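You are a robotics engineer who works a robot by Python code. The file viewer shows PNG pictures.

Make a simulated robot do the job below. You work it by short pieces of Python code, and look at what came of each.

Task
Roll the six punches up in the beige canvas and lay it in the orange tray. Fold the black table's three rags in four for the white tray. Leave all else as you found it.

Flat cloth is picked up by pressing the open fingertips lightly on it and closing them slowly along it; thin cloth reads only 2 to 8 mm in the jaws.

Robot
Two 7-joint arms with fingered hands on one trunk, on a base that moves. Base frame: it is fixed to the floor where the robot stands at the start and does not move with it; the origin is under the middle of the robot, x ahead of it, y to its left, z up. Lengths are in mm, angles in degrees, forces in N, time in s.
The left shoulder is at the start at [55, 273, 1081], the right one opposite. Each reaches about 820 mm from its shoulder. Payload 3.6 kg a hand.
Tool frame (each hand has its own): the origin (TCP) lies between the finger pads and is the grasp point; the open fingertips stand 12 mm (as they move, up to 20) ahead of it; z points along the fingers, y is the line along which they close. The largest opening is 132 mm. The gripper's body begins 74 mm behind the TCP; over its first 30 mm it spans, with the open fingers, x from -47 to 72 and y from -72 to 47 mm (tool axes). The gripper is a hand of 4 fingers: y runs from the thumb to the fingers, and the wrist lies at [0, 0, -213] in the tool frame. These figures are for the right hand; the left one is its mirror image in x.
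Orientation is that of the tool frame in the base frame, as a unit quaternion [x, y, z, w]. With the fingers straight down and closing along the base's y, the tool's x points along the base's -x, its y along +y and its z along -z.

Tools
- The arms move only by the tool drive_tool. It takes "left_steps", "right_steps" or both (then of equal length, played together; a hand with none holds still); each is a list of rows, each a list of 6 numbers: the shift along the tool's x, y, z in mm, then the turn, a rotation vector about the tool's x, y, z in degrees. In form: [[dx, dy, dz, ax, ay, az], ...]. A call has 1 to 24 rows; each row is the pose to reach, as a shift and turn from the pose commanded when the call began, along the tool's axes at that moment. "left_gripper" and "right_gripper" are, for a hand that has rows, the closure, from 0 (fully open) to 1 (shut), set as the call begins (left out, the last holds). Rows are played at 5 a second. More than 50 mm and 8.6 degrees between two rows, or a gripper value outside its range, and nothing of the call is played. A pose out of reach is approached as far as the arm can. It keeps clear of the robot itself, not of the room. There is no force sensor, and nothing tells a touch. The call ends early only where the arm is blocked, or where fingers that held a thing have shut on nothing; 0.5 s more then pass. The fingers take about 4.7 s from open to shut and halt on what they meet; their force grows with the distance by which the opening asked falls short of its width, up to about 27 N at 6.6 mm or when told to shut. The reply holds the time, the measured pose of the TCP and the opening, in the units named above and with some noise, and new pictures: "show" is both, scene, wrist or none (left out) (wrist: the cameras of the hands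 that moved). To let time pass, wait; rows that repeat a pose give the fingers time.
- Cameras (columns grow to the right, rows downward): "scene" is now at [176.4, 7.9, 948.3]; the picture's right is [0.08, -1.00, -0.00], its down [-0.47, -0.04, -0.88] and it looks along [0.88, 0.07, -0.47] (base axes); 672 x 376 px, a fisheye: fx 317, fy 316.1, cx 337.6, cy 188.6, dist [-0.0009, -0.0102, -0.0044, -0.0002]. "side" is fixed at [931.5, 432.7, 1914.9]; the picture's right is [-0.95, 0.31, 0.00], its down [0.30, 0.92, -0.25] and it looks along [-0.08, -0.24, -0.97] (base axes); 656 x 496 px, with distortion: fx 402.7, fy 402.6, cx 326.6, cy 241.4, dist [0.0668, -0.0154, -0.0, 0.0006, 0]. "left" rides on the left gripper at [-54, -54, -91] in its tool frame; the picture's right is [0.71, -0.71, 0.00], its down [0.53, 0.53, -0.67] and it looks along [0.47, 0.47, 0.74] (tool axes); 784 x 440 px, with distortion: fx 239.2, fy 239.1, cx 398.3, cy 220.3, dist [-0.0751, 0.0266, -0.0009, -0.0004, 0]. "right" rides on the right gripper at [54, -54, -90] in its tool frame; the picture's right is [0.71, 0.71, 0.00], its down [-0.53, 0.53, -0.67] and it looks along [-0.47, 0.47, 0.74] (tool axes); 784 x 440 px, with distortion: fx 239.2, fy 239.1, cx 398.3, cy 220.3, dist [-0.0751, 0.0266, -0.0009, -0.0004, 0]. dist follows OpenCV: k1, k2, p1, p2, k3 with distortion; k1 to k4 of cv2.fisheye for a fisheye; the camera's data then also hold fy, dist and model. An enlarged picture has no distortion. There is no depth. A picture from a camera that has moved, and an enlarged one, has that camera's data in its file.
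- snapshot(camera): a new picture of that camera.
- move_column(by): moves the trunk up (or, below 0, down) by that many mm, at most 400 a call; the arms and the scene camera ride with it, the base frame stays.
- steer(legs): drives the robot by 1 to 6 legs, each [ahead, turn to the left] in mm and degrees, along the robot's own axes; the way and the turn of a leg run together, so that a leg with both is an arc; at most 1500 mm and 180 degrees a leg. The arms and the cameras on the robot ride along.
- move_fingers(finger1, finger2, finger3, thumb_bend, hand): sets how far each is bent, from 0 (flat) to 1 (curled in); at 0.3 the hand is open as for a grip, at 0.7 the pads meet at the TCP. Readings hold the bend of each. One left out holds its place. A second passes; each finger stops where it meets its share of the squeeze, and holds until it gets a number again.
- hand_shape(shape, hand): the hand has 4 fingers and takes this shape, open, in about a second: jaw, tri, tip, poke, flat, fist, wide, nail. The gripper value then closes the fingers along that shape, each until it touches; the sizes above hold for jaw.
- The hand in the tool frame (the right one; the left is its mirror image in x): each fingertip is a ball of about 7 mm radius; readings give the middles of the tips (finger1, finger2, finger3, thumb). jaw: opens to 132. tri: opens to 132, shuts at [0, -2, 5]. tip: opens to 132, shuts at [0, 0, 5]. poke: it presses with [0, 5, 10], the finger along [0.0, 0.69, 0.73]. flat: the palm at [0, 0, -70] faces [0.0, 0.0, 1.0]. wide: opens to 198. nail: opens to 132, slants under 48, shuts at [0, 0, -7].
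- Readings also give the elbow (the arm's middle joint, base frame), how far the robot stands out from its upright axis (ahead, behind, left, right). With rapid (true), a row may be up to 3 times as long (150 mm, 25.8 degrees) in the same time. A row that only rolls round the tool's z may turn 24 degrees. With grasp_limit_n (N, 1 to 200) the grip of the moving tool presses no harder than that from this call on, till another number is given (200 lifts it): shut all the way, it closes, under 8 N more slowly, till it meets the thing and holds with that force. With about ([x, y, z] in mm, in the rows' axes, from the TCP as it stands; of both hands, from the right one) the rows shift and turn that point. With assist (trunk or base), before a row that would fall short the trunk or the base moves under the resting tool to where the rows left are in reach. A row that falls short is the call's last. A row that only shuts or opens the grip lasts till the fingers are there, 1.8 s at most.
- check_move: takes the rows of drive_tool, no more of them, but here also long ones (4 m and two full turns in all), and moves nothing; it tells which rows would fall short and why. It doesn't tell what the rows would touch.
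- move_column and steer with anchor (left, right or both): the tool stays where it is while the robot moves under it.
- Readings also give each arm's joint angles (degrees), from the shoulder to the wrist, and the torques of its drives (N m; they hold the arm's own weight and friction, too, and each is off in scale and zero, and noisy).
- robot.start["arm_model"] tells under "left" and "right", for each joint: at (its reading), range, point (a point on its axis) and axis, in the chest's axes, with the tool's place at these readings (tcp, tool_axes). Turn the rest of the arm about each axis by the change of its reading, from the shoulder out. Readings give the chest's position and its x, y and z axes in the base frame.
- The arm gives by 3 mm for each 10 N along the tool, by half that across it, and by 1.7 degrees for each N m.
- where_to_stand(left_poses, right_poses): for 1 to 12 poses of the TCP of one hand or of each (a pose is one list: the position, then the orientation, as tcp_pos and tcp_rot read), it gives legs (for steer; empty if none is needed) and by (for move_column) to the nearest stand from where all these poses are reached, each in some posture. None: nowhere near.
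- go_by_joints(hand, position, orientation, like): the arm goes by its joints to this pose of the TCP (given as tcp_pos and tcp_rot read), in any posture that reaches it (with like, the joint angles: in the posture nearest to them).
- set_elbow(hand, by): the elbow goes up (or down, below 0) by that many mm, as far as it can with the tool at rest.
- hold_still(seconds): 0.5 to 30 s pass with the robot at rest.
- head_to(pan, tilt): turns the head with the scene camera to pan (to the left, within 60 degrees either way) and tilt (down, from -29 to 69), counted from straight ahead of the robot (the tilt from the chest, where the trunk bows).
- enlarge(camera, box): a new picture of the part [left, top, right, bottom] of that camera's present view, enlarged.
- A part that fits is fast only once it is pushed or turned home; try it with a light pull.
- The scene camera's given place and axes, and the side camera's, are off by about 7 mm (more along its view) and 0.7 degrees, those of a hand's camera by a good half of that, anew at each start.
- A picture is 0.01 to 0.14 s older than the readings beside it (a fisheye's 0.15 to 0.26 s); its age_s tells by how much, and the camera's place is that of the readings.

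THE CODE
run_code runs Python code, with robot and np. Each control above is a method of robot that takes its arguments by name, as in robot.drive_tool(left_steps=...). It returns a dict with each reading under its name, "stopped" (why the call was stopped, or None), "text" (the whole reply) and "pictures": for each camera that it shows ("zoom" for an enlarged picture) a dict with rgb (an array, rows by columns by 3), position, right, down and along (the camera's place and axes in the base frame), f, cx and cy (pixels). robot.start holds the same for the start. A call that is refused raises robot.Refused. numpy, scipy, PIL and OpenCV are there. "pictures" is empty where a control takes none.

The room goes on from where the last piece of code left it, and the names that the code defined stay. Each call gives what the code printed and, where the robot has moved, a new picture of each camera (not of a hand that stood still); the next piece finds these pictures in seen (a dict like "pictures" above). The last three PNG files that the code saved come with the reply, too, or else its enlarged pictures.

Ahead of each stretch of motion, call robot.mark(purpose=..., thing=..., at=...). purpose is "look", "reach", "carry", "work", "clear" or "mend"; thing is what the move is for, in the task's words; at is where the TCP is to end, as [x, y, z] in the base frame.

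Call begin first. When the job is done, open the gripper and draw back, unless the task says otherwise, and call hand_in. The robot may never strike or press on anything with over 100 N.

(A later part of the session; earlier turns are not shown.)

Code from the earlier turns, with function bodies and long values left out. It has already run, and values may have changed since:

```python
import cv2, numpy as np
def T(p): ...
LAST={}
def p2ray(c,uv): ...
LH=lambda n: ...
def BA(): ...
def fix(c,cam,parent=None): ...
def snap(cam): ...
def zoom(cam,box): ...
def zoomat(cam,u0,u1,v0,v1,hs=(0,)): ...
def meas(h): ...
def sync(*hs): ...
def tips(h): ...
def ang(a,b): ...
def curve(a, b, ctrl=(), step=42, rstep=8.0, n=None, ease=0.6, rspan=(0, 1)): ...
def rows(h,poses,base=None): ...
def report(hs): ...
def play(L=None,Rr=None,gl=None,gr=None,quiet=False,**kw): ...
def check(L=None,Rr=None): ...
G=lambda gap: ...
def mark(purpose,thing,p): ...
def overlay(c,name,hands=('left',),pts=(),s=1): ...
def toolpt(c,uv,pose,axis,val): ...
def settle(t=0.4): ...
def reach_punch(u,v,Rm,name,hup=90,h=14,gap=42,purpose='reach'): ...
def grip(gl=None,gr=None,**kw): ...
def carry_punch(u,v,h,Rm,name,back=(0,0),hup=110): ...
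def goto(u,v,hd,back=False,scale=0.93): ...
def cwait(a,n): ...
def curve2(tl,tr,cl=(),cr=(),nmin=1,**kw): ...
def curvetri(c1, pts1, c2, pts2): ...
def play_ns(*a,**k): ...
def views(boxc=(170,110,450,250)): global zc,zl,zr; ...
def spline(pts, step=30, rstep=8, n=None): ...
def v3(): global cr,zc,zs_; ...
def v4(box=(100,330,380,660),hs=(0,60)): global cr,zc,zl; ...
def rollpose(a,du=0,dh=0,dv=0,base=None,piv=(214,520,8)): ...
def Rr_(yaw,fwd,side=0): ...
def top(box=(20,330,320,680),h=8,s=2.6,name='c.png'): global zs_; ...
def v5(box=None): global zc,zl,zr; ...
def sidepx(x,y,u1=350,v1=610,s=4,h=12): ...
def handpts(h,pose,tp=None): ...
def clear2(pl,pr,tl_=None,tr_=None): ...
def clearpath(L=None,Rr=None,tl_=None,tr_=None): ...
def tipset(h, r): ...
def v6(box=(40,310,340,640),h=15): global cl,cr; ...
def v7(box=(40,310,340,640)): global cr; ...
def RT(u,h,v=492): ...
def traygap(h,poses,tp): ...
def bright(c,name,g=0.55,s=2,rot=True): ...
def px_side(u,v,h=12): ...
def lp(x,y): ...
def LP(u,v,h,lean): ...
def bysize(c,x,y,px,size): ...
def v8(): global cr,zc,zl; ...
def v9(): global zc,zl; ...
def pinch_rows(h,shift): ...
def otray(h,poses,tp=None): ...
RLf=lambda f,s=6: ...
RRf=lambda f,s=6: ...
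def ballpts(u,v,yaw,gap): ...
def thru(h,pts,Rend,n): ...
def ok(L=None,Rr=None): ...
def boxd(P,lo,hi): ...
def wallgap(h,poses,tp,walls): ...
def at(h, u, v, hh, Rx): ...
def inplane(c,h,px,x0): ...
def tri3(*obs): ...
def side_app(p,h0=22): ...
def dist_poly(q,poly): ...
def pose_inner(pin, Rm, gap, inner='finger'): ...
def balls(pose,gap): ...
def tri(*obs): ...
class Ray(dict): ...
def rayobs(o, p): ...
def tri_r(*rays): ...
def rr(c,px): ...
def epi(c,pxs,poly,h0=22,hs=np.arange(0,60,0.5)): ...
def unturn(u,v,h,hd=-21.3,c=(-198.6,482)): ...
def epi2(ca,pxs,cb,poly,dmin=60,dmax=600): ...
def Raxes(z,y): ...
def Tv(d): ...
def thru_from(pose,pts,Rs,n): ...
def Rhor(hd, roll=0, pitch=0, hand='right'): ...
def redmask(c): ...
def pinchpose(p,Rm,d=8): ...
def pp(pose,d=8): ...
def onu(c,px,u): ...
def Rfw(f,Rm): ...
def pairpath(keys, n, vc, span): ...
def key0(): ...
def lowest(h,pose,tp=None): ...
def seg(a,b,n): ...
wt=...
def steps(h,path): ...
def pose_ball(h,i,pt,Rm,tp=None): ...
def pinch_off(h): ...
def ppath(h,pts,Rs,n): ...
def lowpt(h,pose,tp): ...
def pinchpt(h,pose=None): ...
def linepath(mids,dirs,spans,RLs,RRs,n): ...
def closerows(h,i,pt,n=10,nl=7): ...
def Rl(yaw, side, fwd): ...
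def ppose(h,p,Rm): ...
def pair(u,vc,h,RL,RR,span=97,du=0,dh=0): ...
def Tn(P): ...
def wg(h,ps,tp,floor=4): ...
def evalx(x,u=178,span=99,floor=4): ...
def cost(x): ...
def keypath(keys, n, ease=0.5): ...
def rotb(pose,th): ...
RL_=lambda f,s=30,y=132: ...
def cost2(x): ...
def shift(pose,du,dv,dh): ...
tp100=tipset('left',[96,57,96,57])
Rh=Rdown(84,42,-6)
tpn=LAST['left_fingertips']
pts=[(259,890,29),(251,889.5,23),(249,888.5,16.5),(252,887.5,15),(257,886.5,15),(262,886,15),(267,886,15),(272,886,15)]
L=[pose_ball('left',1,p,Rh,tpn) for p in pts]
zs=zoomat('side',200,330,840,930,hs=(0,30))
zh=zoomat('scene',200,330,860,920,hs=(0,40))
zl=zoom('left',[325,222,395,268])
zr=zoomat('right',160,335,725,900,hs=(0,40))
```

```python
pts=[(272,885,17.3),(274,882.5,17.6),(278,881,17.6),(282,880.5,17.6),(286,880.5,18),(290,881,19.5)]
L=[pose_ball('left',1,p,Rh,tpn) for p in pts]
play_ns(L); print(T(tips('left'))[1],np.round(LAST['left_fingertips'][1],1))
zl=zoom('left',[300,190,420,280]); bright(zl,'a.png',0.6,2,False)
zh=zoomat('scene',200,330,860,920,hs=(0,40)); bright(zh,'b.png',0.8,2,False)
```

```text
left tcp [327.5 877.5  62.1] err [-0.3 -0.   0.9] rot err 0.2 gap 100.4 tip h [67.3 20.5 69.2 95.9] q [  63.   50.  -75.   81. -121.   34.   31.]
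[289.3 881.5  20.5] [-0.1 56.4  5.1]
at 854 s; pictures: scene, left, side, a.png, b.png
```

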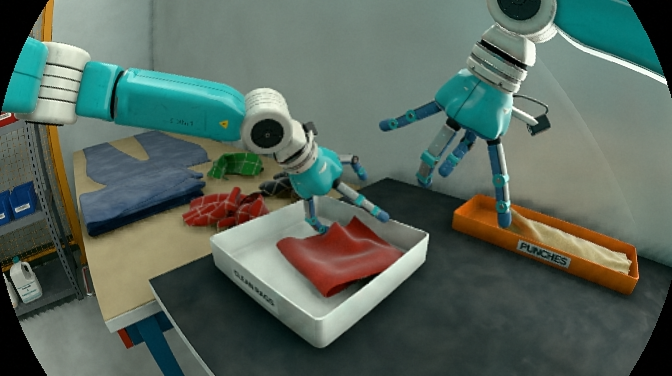

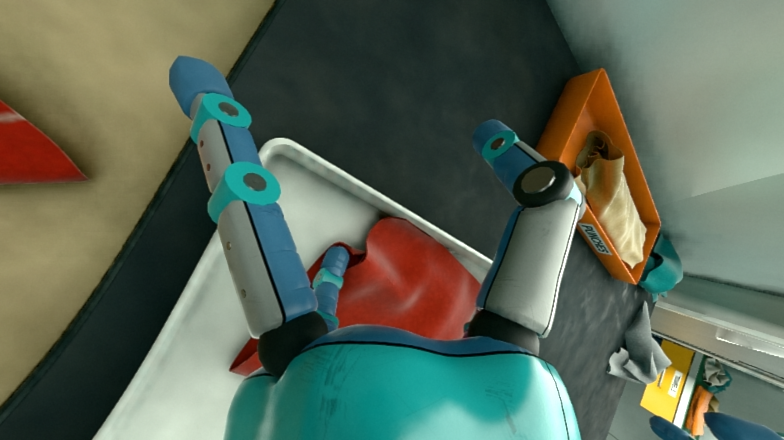

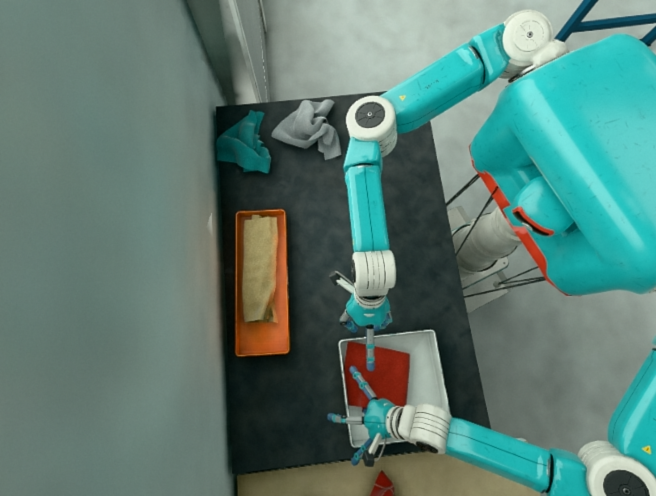

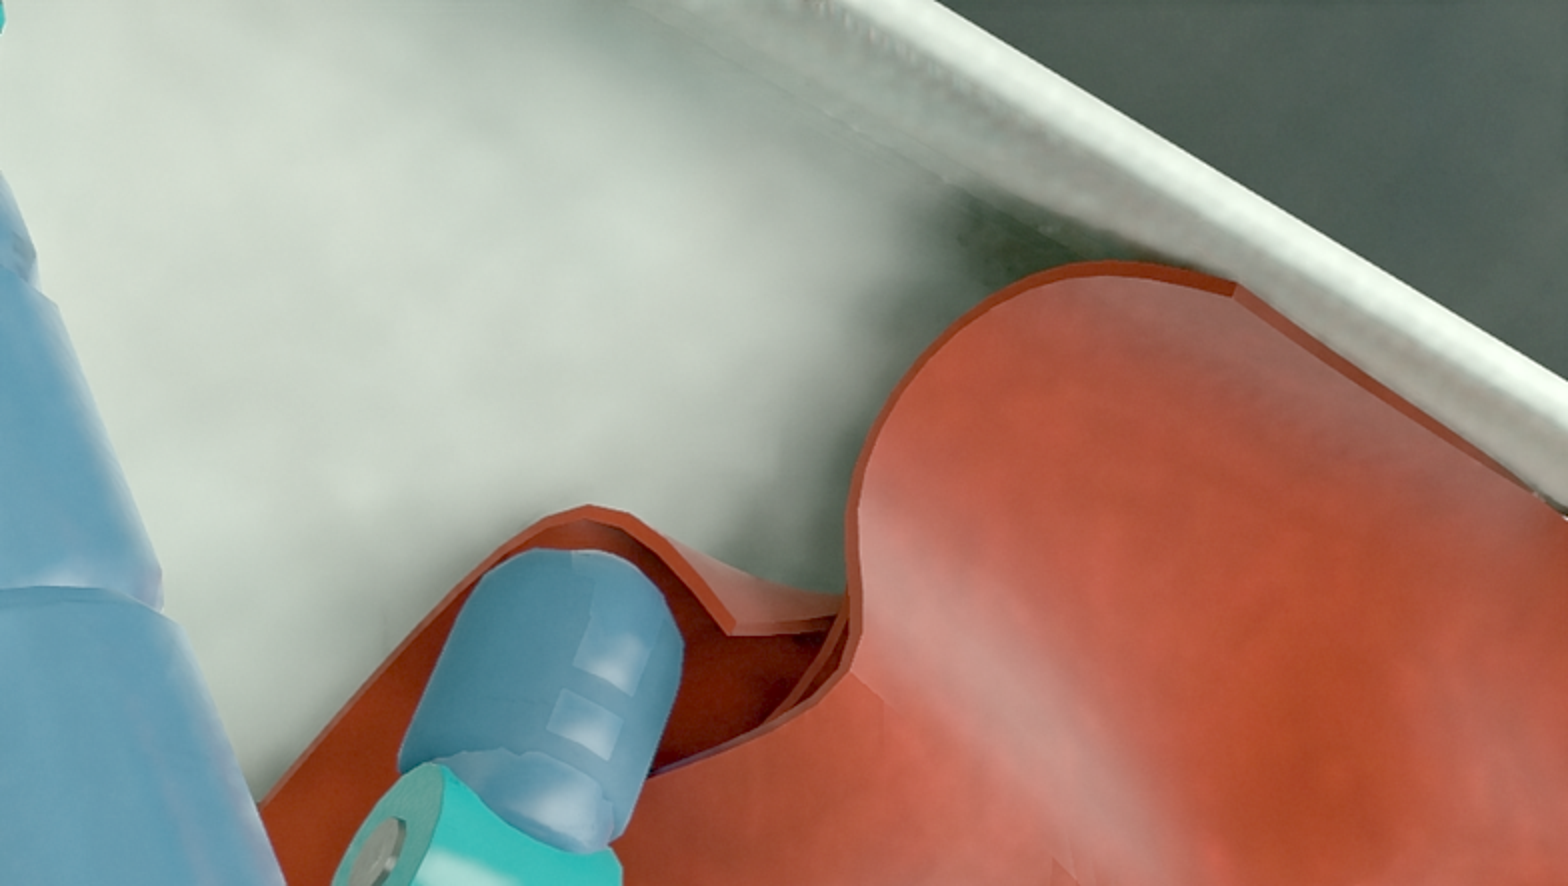

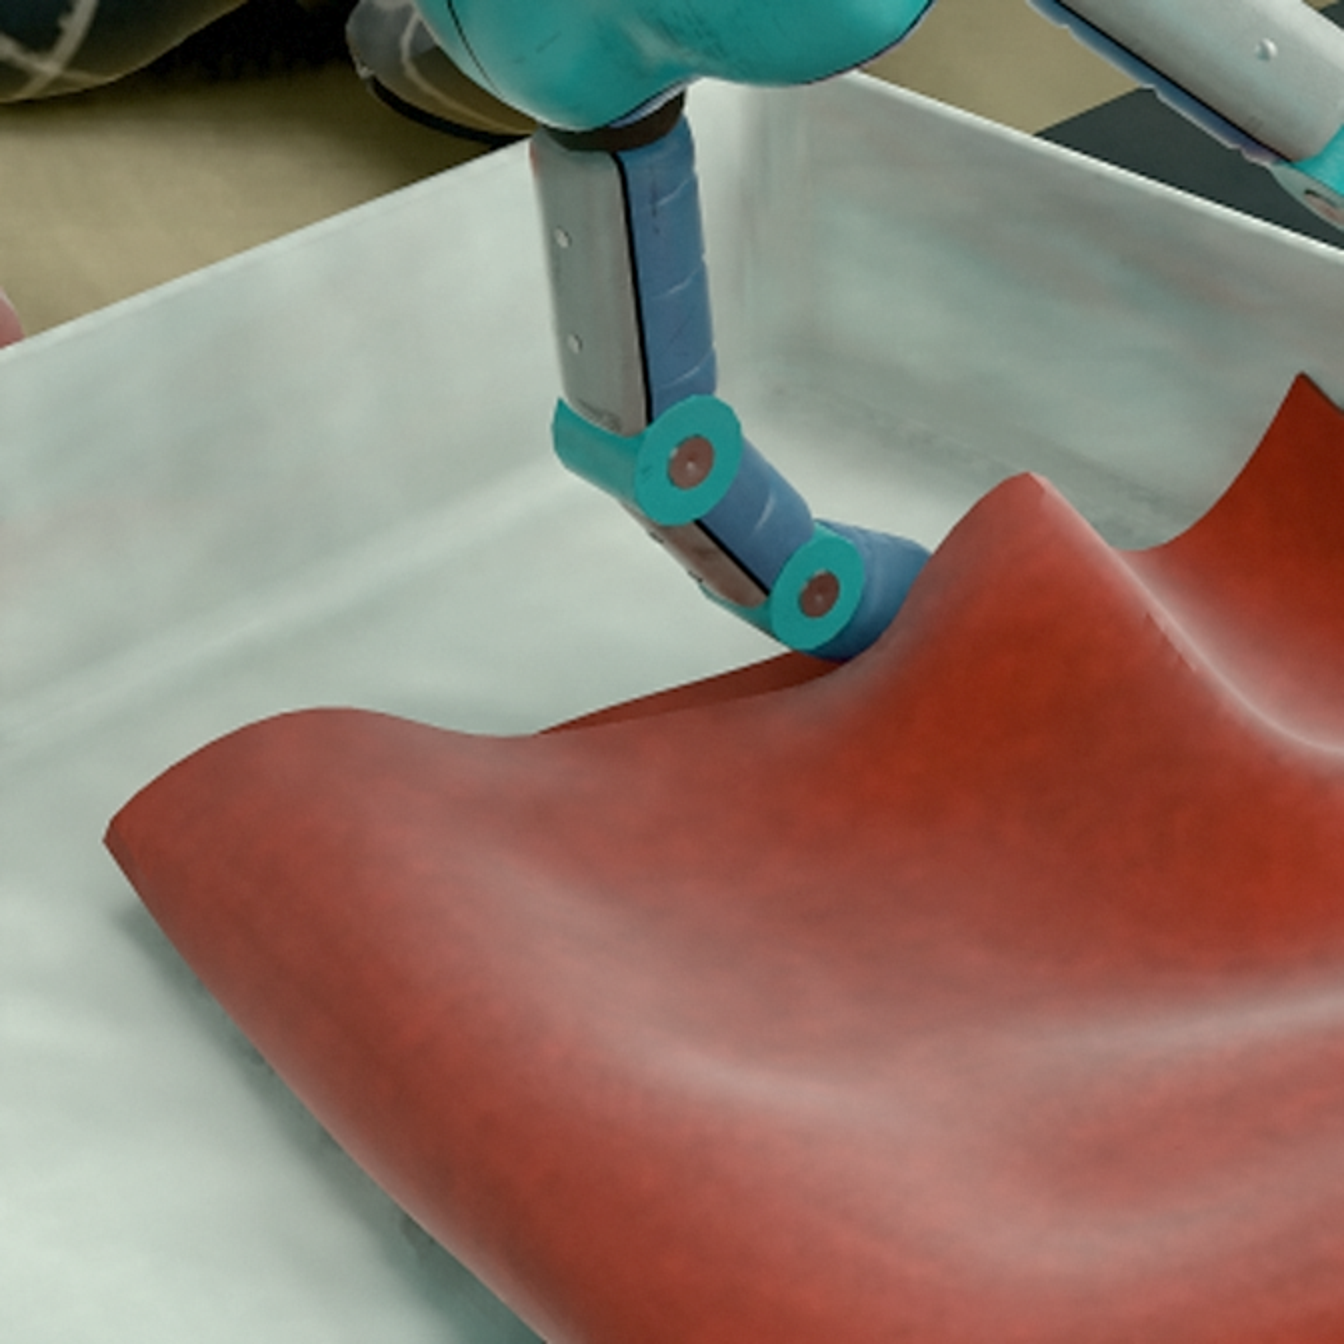

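```python
pts=[(293,879.5,22),(298,880,23.5),(304,882.5,23.5),(309,886,22),(313,889.5,20)]
L=[pose_ball('left',1,p,Rh,tpn) for p in pts]
print([int(min((boxd(Tn(handpts('left',p,tp100)[0])+[0,6,-4],lo,hi)-handpts('left',p,tp100)[1]).min() for lo,hi in wt)) for p in L])
play_ns(L); print(T(tips('left'))[1],np.round(LAST['left_fingertips'][1],1))
zl=zoom('left',[290,210,410,300]); bright(zl,'a.png',0.6,2,False)
zs=zoomat('side',220,340,840,930,hs=(0,30)); bright(zs,'c.png',0.7,2,False)
```

```text
[17, 16, 14, 12, 10]
left tcp [351.1 885.8  63.1] err [ 0.3 -0.2  1.4] rot err 0.3 gap 100.4 tip h [68.6 21.4 69.9 97. ] q [  65.   47.  -76.   73. -114.   33.   23.]
[313.  890.1  21.4] [-0.1 56.4  5.1]
at 855 s; pictures: scene, left, side, a.png, c.png
```

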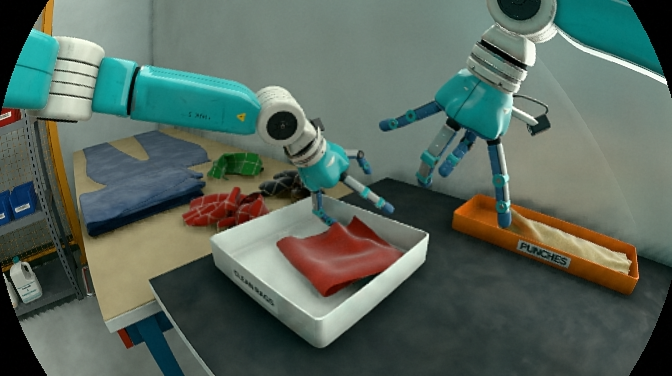

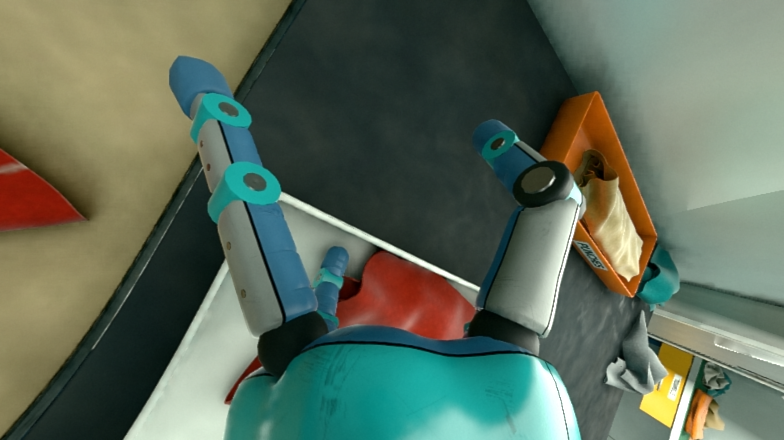

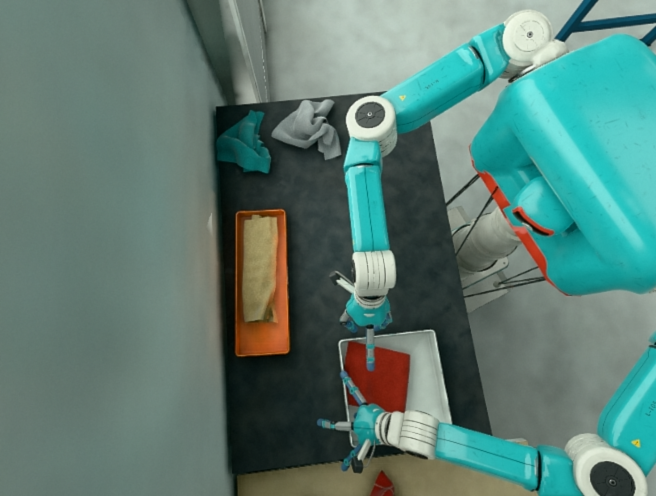

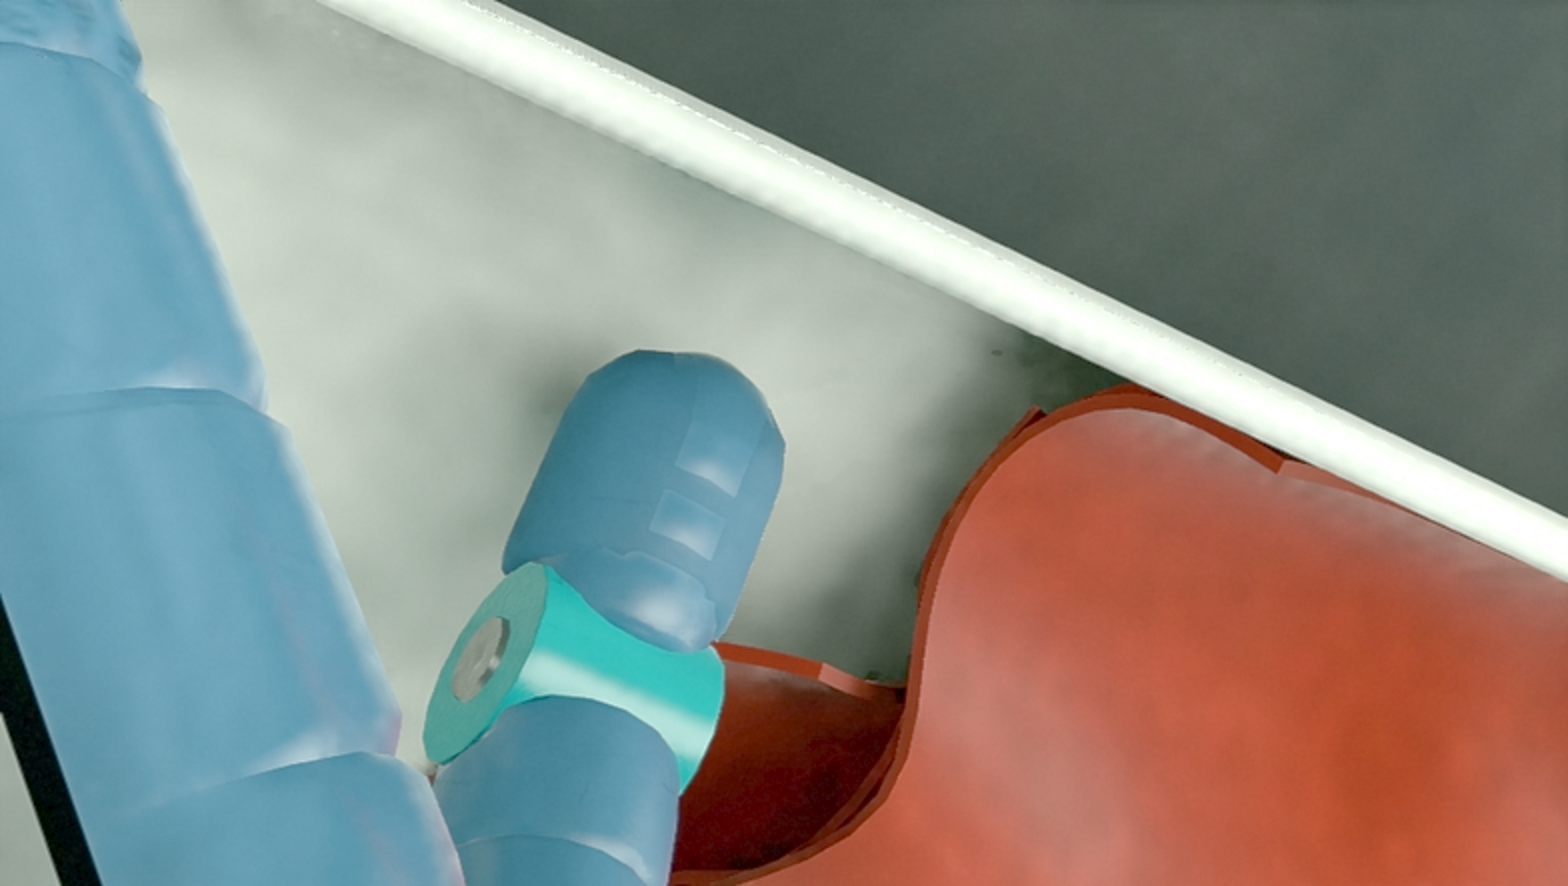

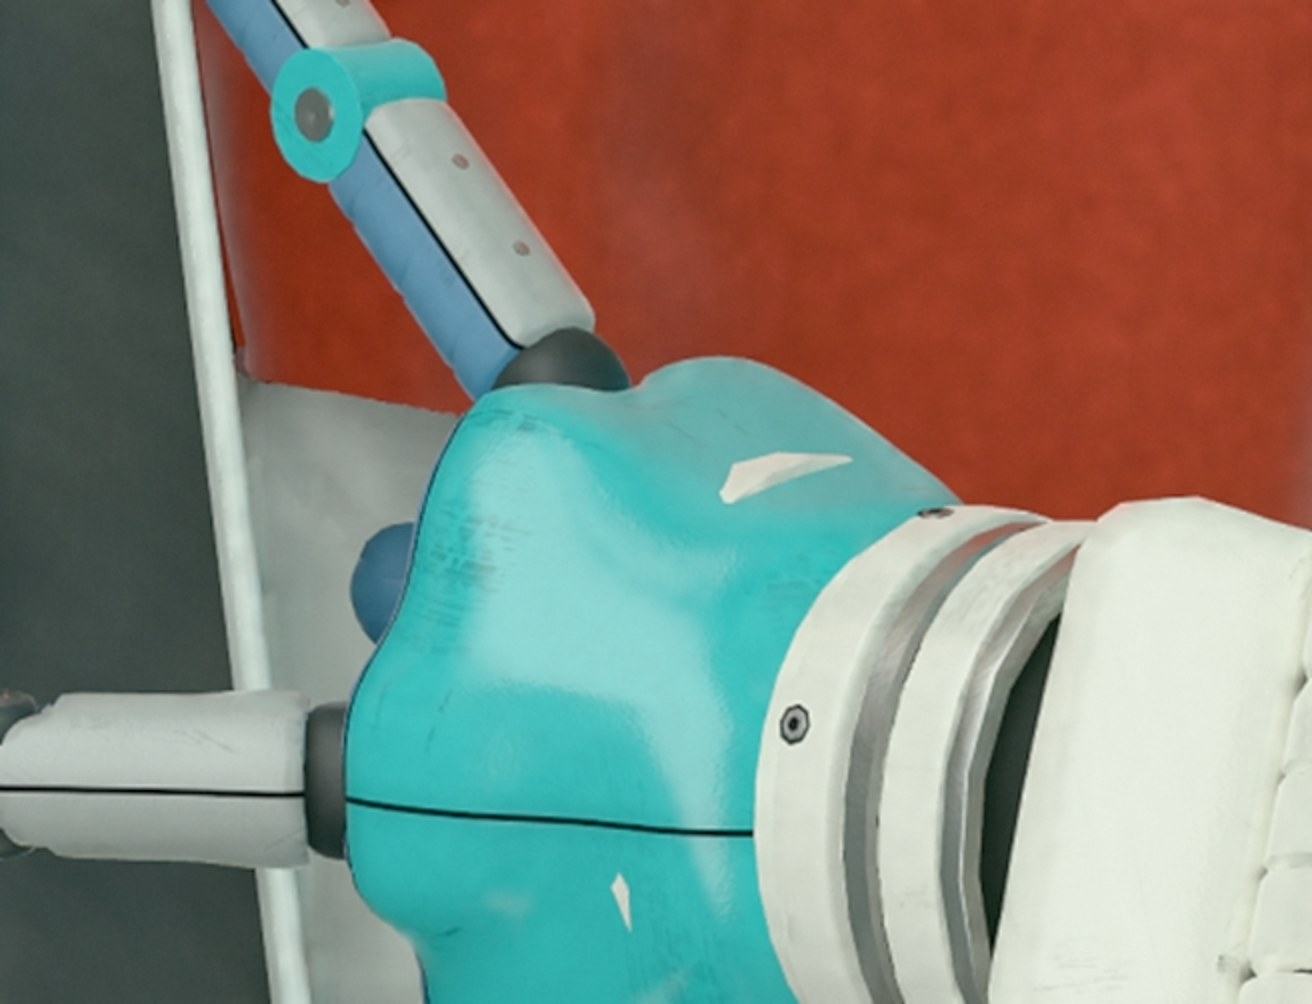

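```python
pts=[(310,895,33),(298,896,50),(275,890,56),(253,878,48),(245,871,33),(244,870,23),(244,870,19.3),(240,870,19.3),(234,870,19.3),(228,870,19.3)]
L=[pose_ball('left',1,p,Rh,tpn) for p in pts]
print([int(min((boxd(Tn(handpts('left',p,tp100)[0])+[0,6,-4],lo,hi)-handpts('left',p,tp100)[1]).min() for lo,hi in wt)) for p in L],clearpath(L))
play_ns(L); print(T(tips('left'))[1],np.round(LAST['left_fingertips'][1],1))
zl=zoomat('left',215,335,850,905,hs=(5,40)); bright(zl,'a.png',0.7,2,False)
zh=zoomat('scene',160,335,730,910,hs=(0,40)); bright(zh,'b.png',0.8,2,False)
top(box=(90,350,690,960),h=15,s=4,name='c.png')
```

```text
[13, 25, 42, 44, 28, 19, 16, 16, 16, 16] [74, 73, 69, 69, 74, 79, 81, 82, 85, 88]
left tcp [265.5 866.4  62.3] err [-0.3 -0.2  1.3] rot err 0.1 gap 100.0 tip h [67.6 21.  69.3 96.1] q [  58.   59.  -73.   98. -133.   38.   43.]
[227.3 870.3  21. ] [ 0.1 56.2  4.9]
at 858 s; pictures: scene, left, side, a.png, b.png, c.png
```

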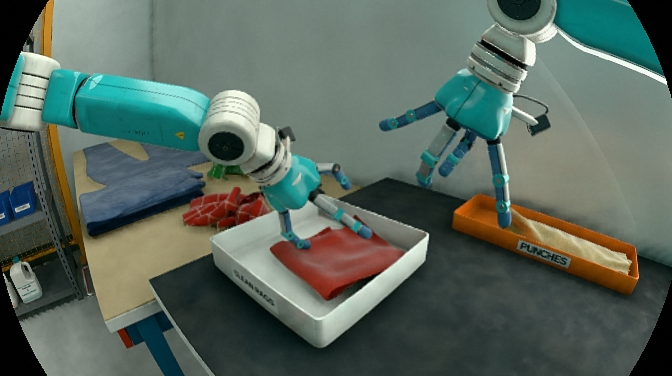

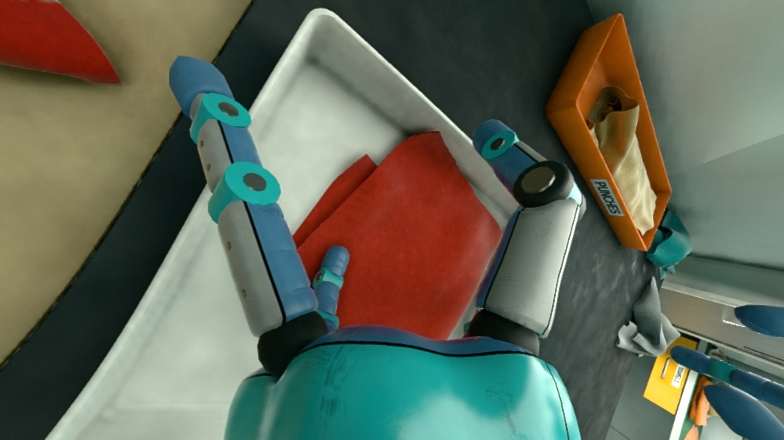

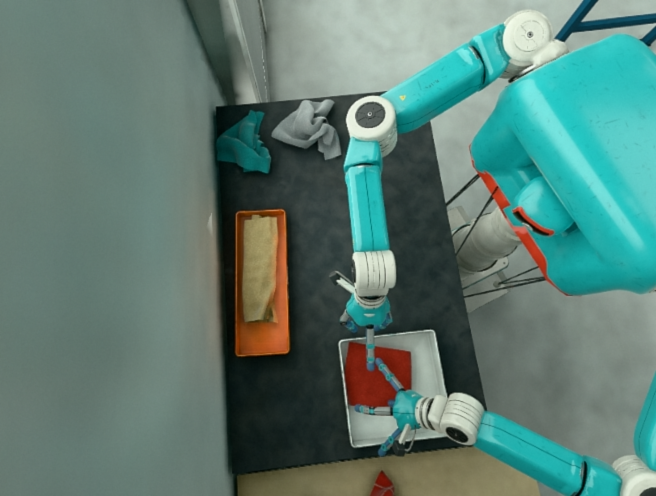

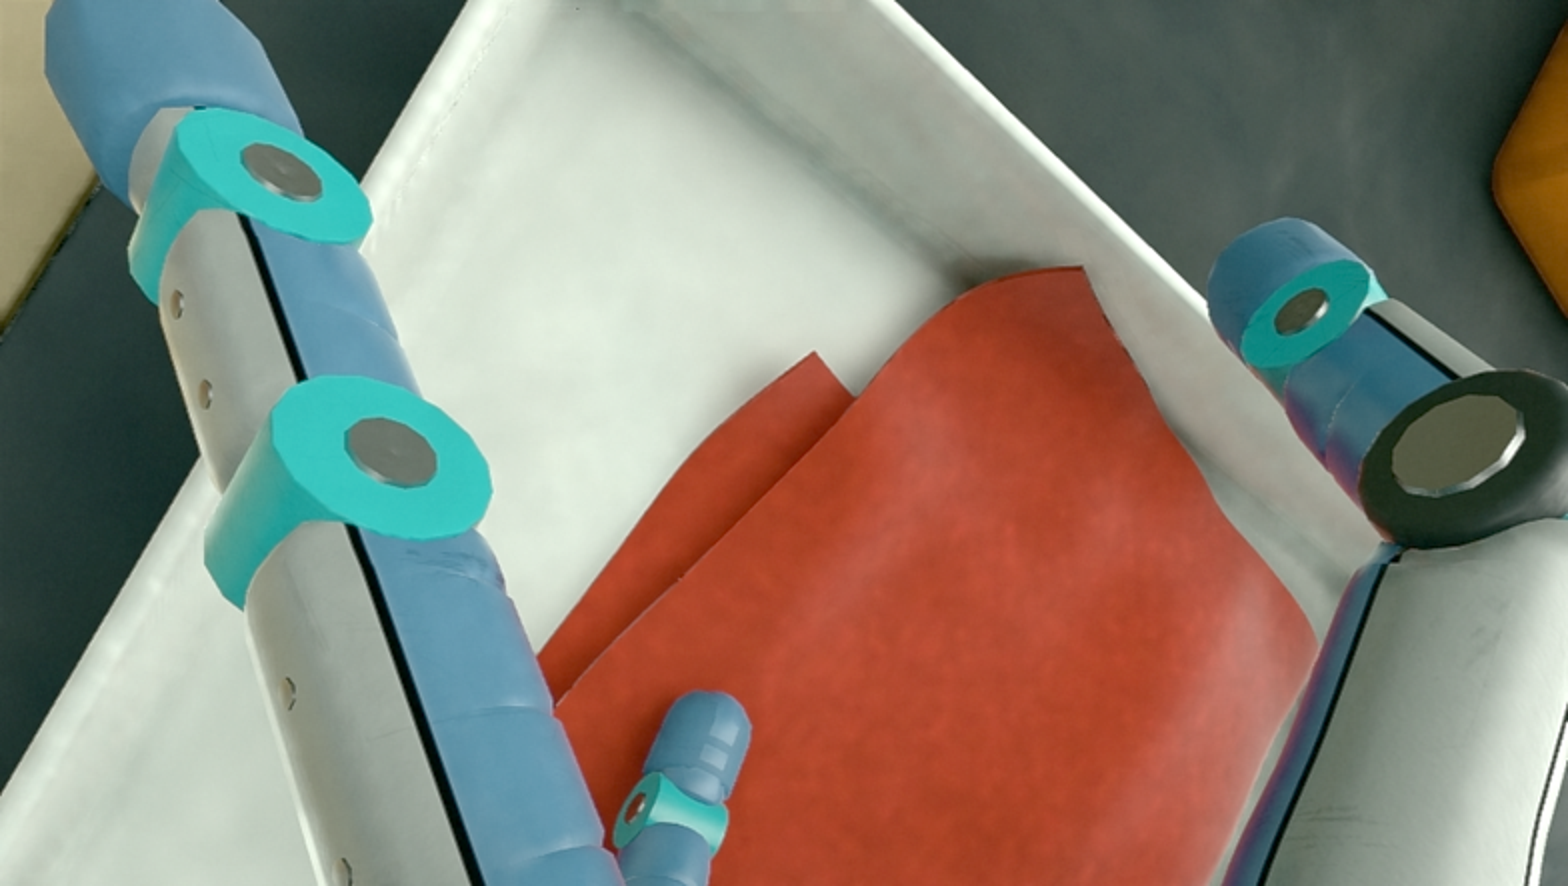

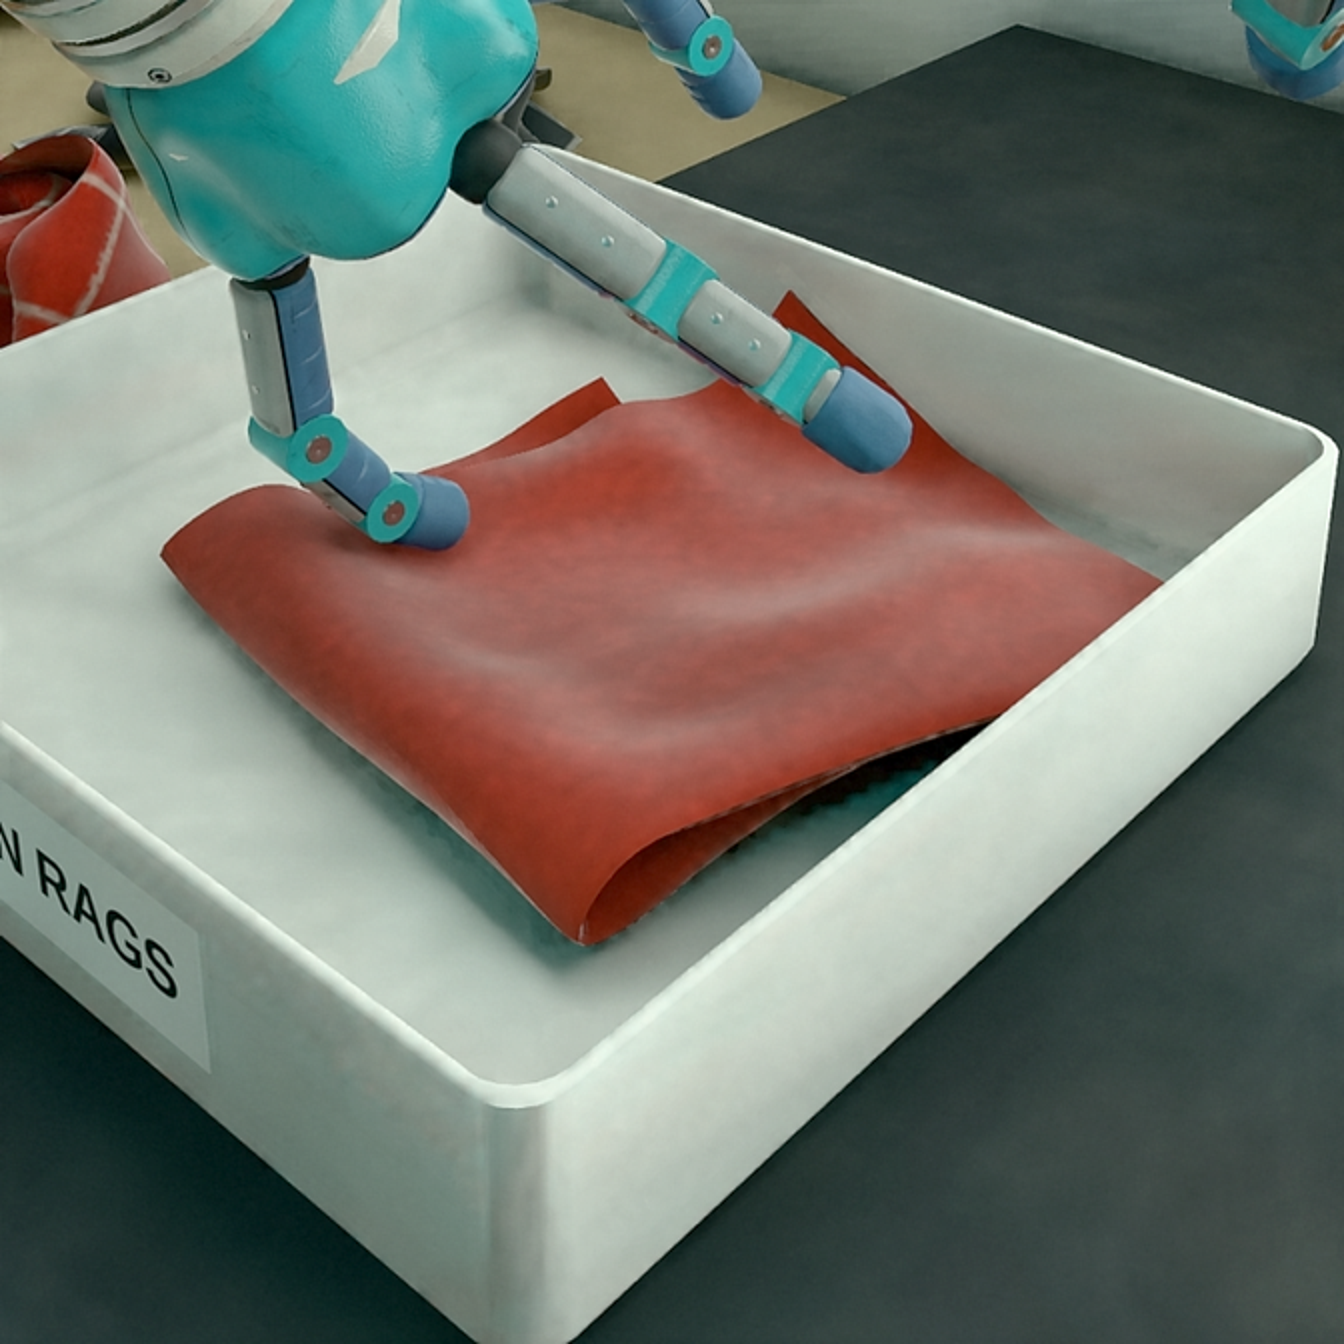

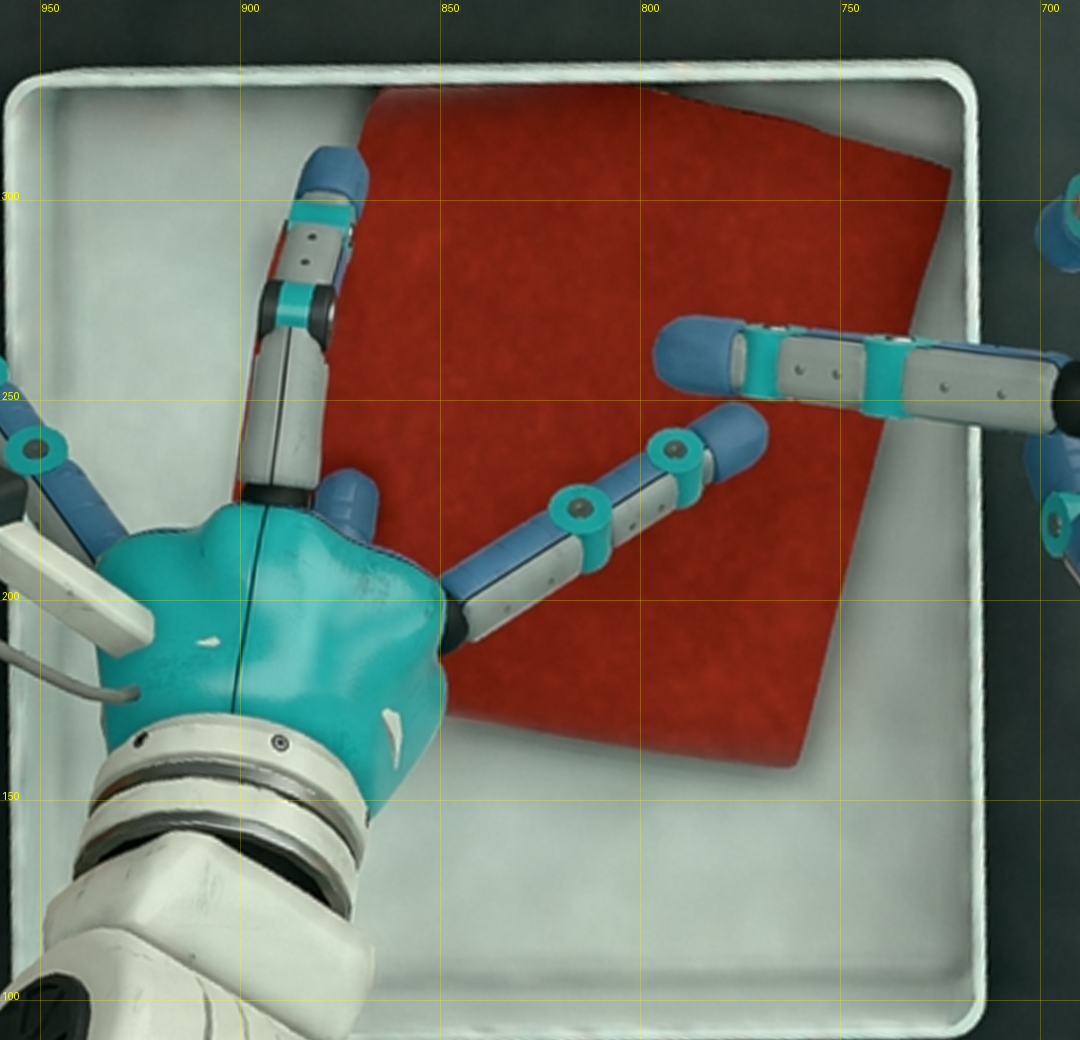

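```python
pts=[(223,871,18.8),(216,873,18.8),(208,876,18.8),(201,879,18.8),(197,880,18.8),(197,880,26),(197,882,45),(198,886,75),(200,890,105)]
L=[pose_ball('left',1,p,Rh,tpn) for p in pts]
print([int(min((boxd(Tn(handpts('left',p,tp100)[0])+[0,6,-4],lo,hi)-handpts('left',p,tp100)[1]).min() for lo,hi in wt)) for p in L],clearpath(L),ok(L)[:40])
play_ns(L); print(T(tips('left'))[1])
zl=zoomat('left',130,335,740,915,hs=(5,40)); bright(zl,'a.png',0.7,2,False)
zh=zoomat('scene',120,335,730,910,hs=(0,40)); bright(zh,'b.png',0.8,2,False)
top(box=(90,350,690,960),h=15,s=4,name='c.png')
```

```text
[16, 18, 20, 21, 22, 28, 44, 51, 65] [92, 97, 103, 109, 111, 107, 96, 83, 65] every row is in reach
left fingertips at
left tcp [237.1 886.  147.9] err [-0.7 -0.5  1.2] rot err 0.1 gap 99.6 tip h [152.2 105.5 154.9 181.7] q [  64.   71.  -73.  109. -121.   41.   40.]
[198.1 889.8 105.5]
at 860 s; pictures: scene, left, side, a.png, b.png, c.png
```

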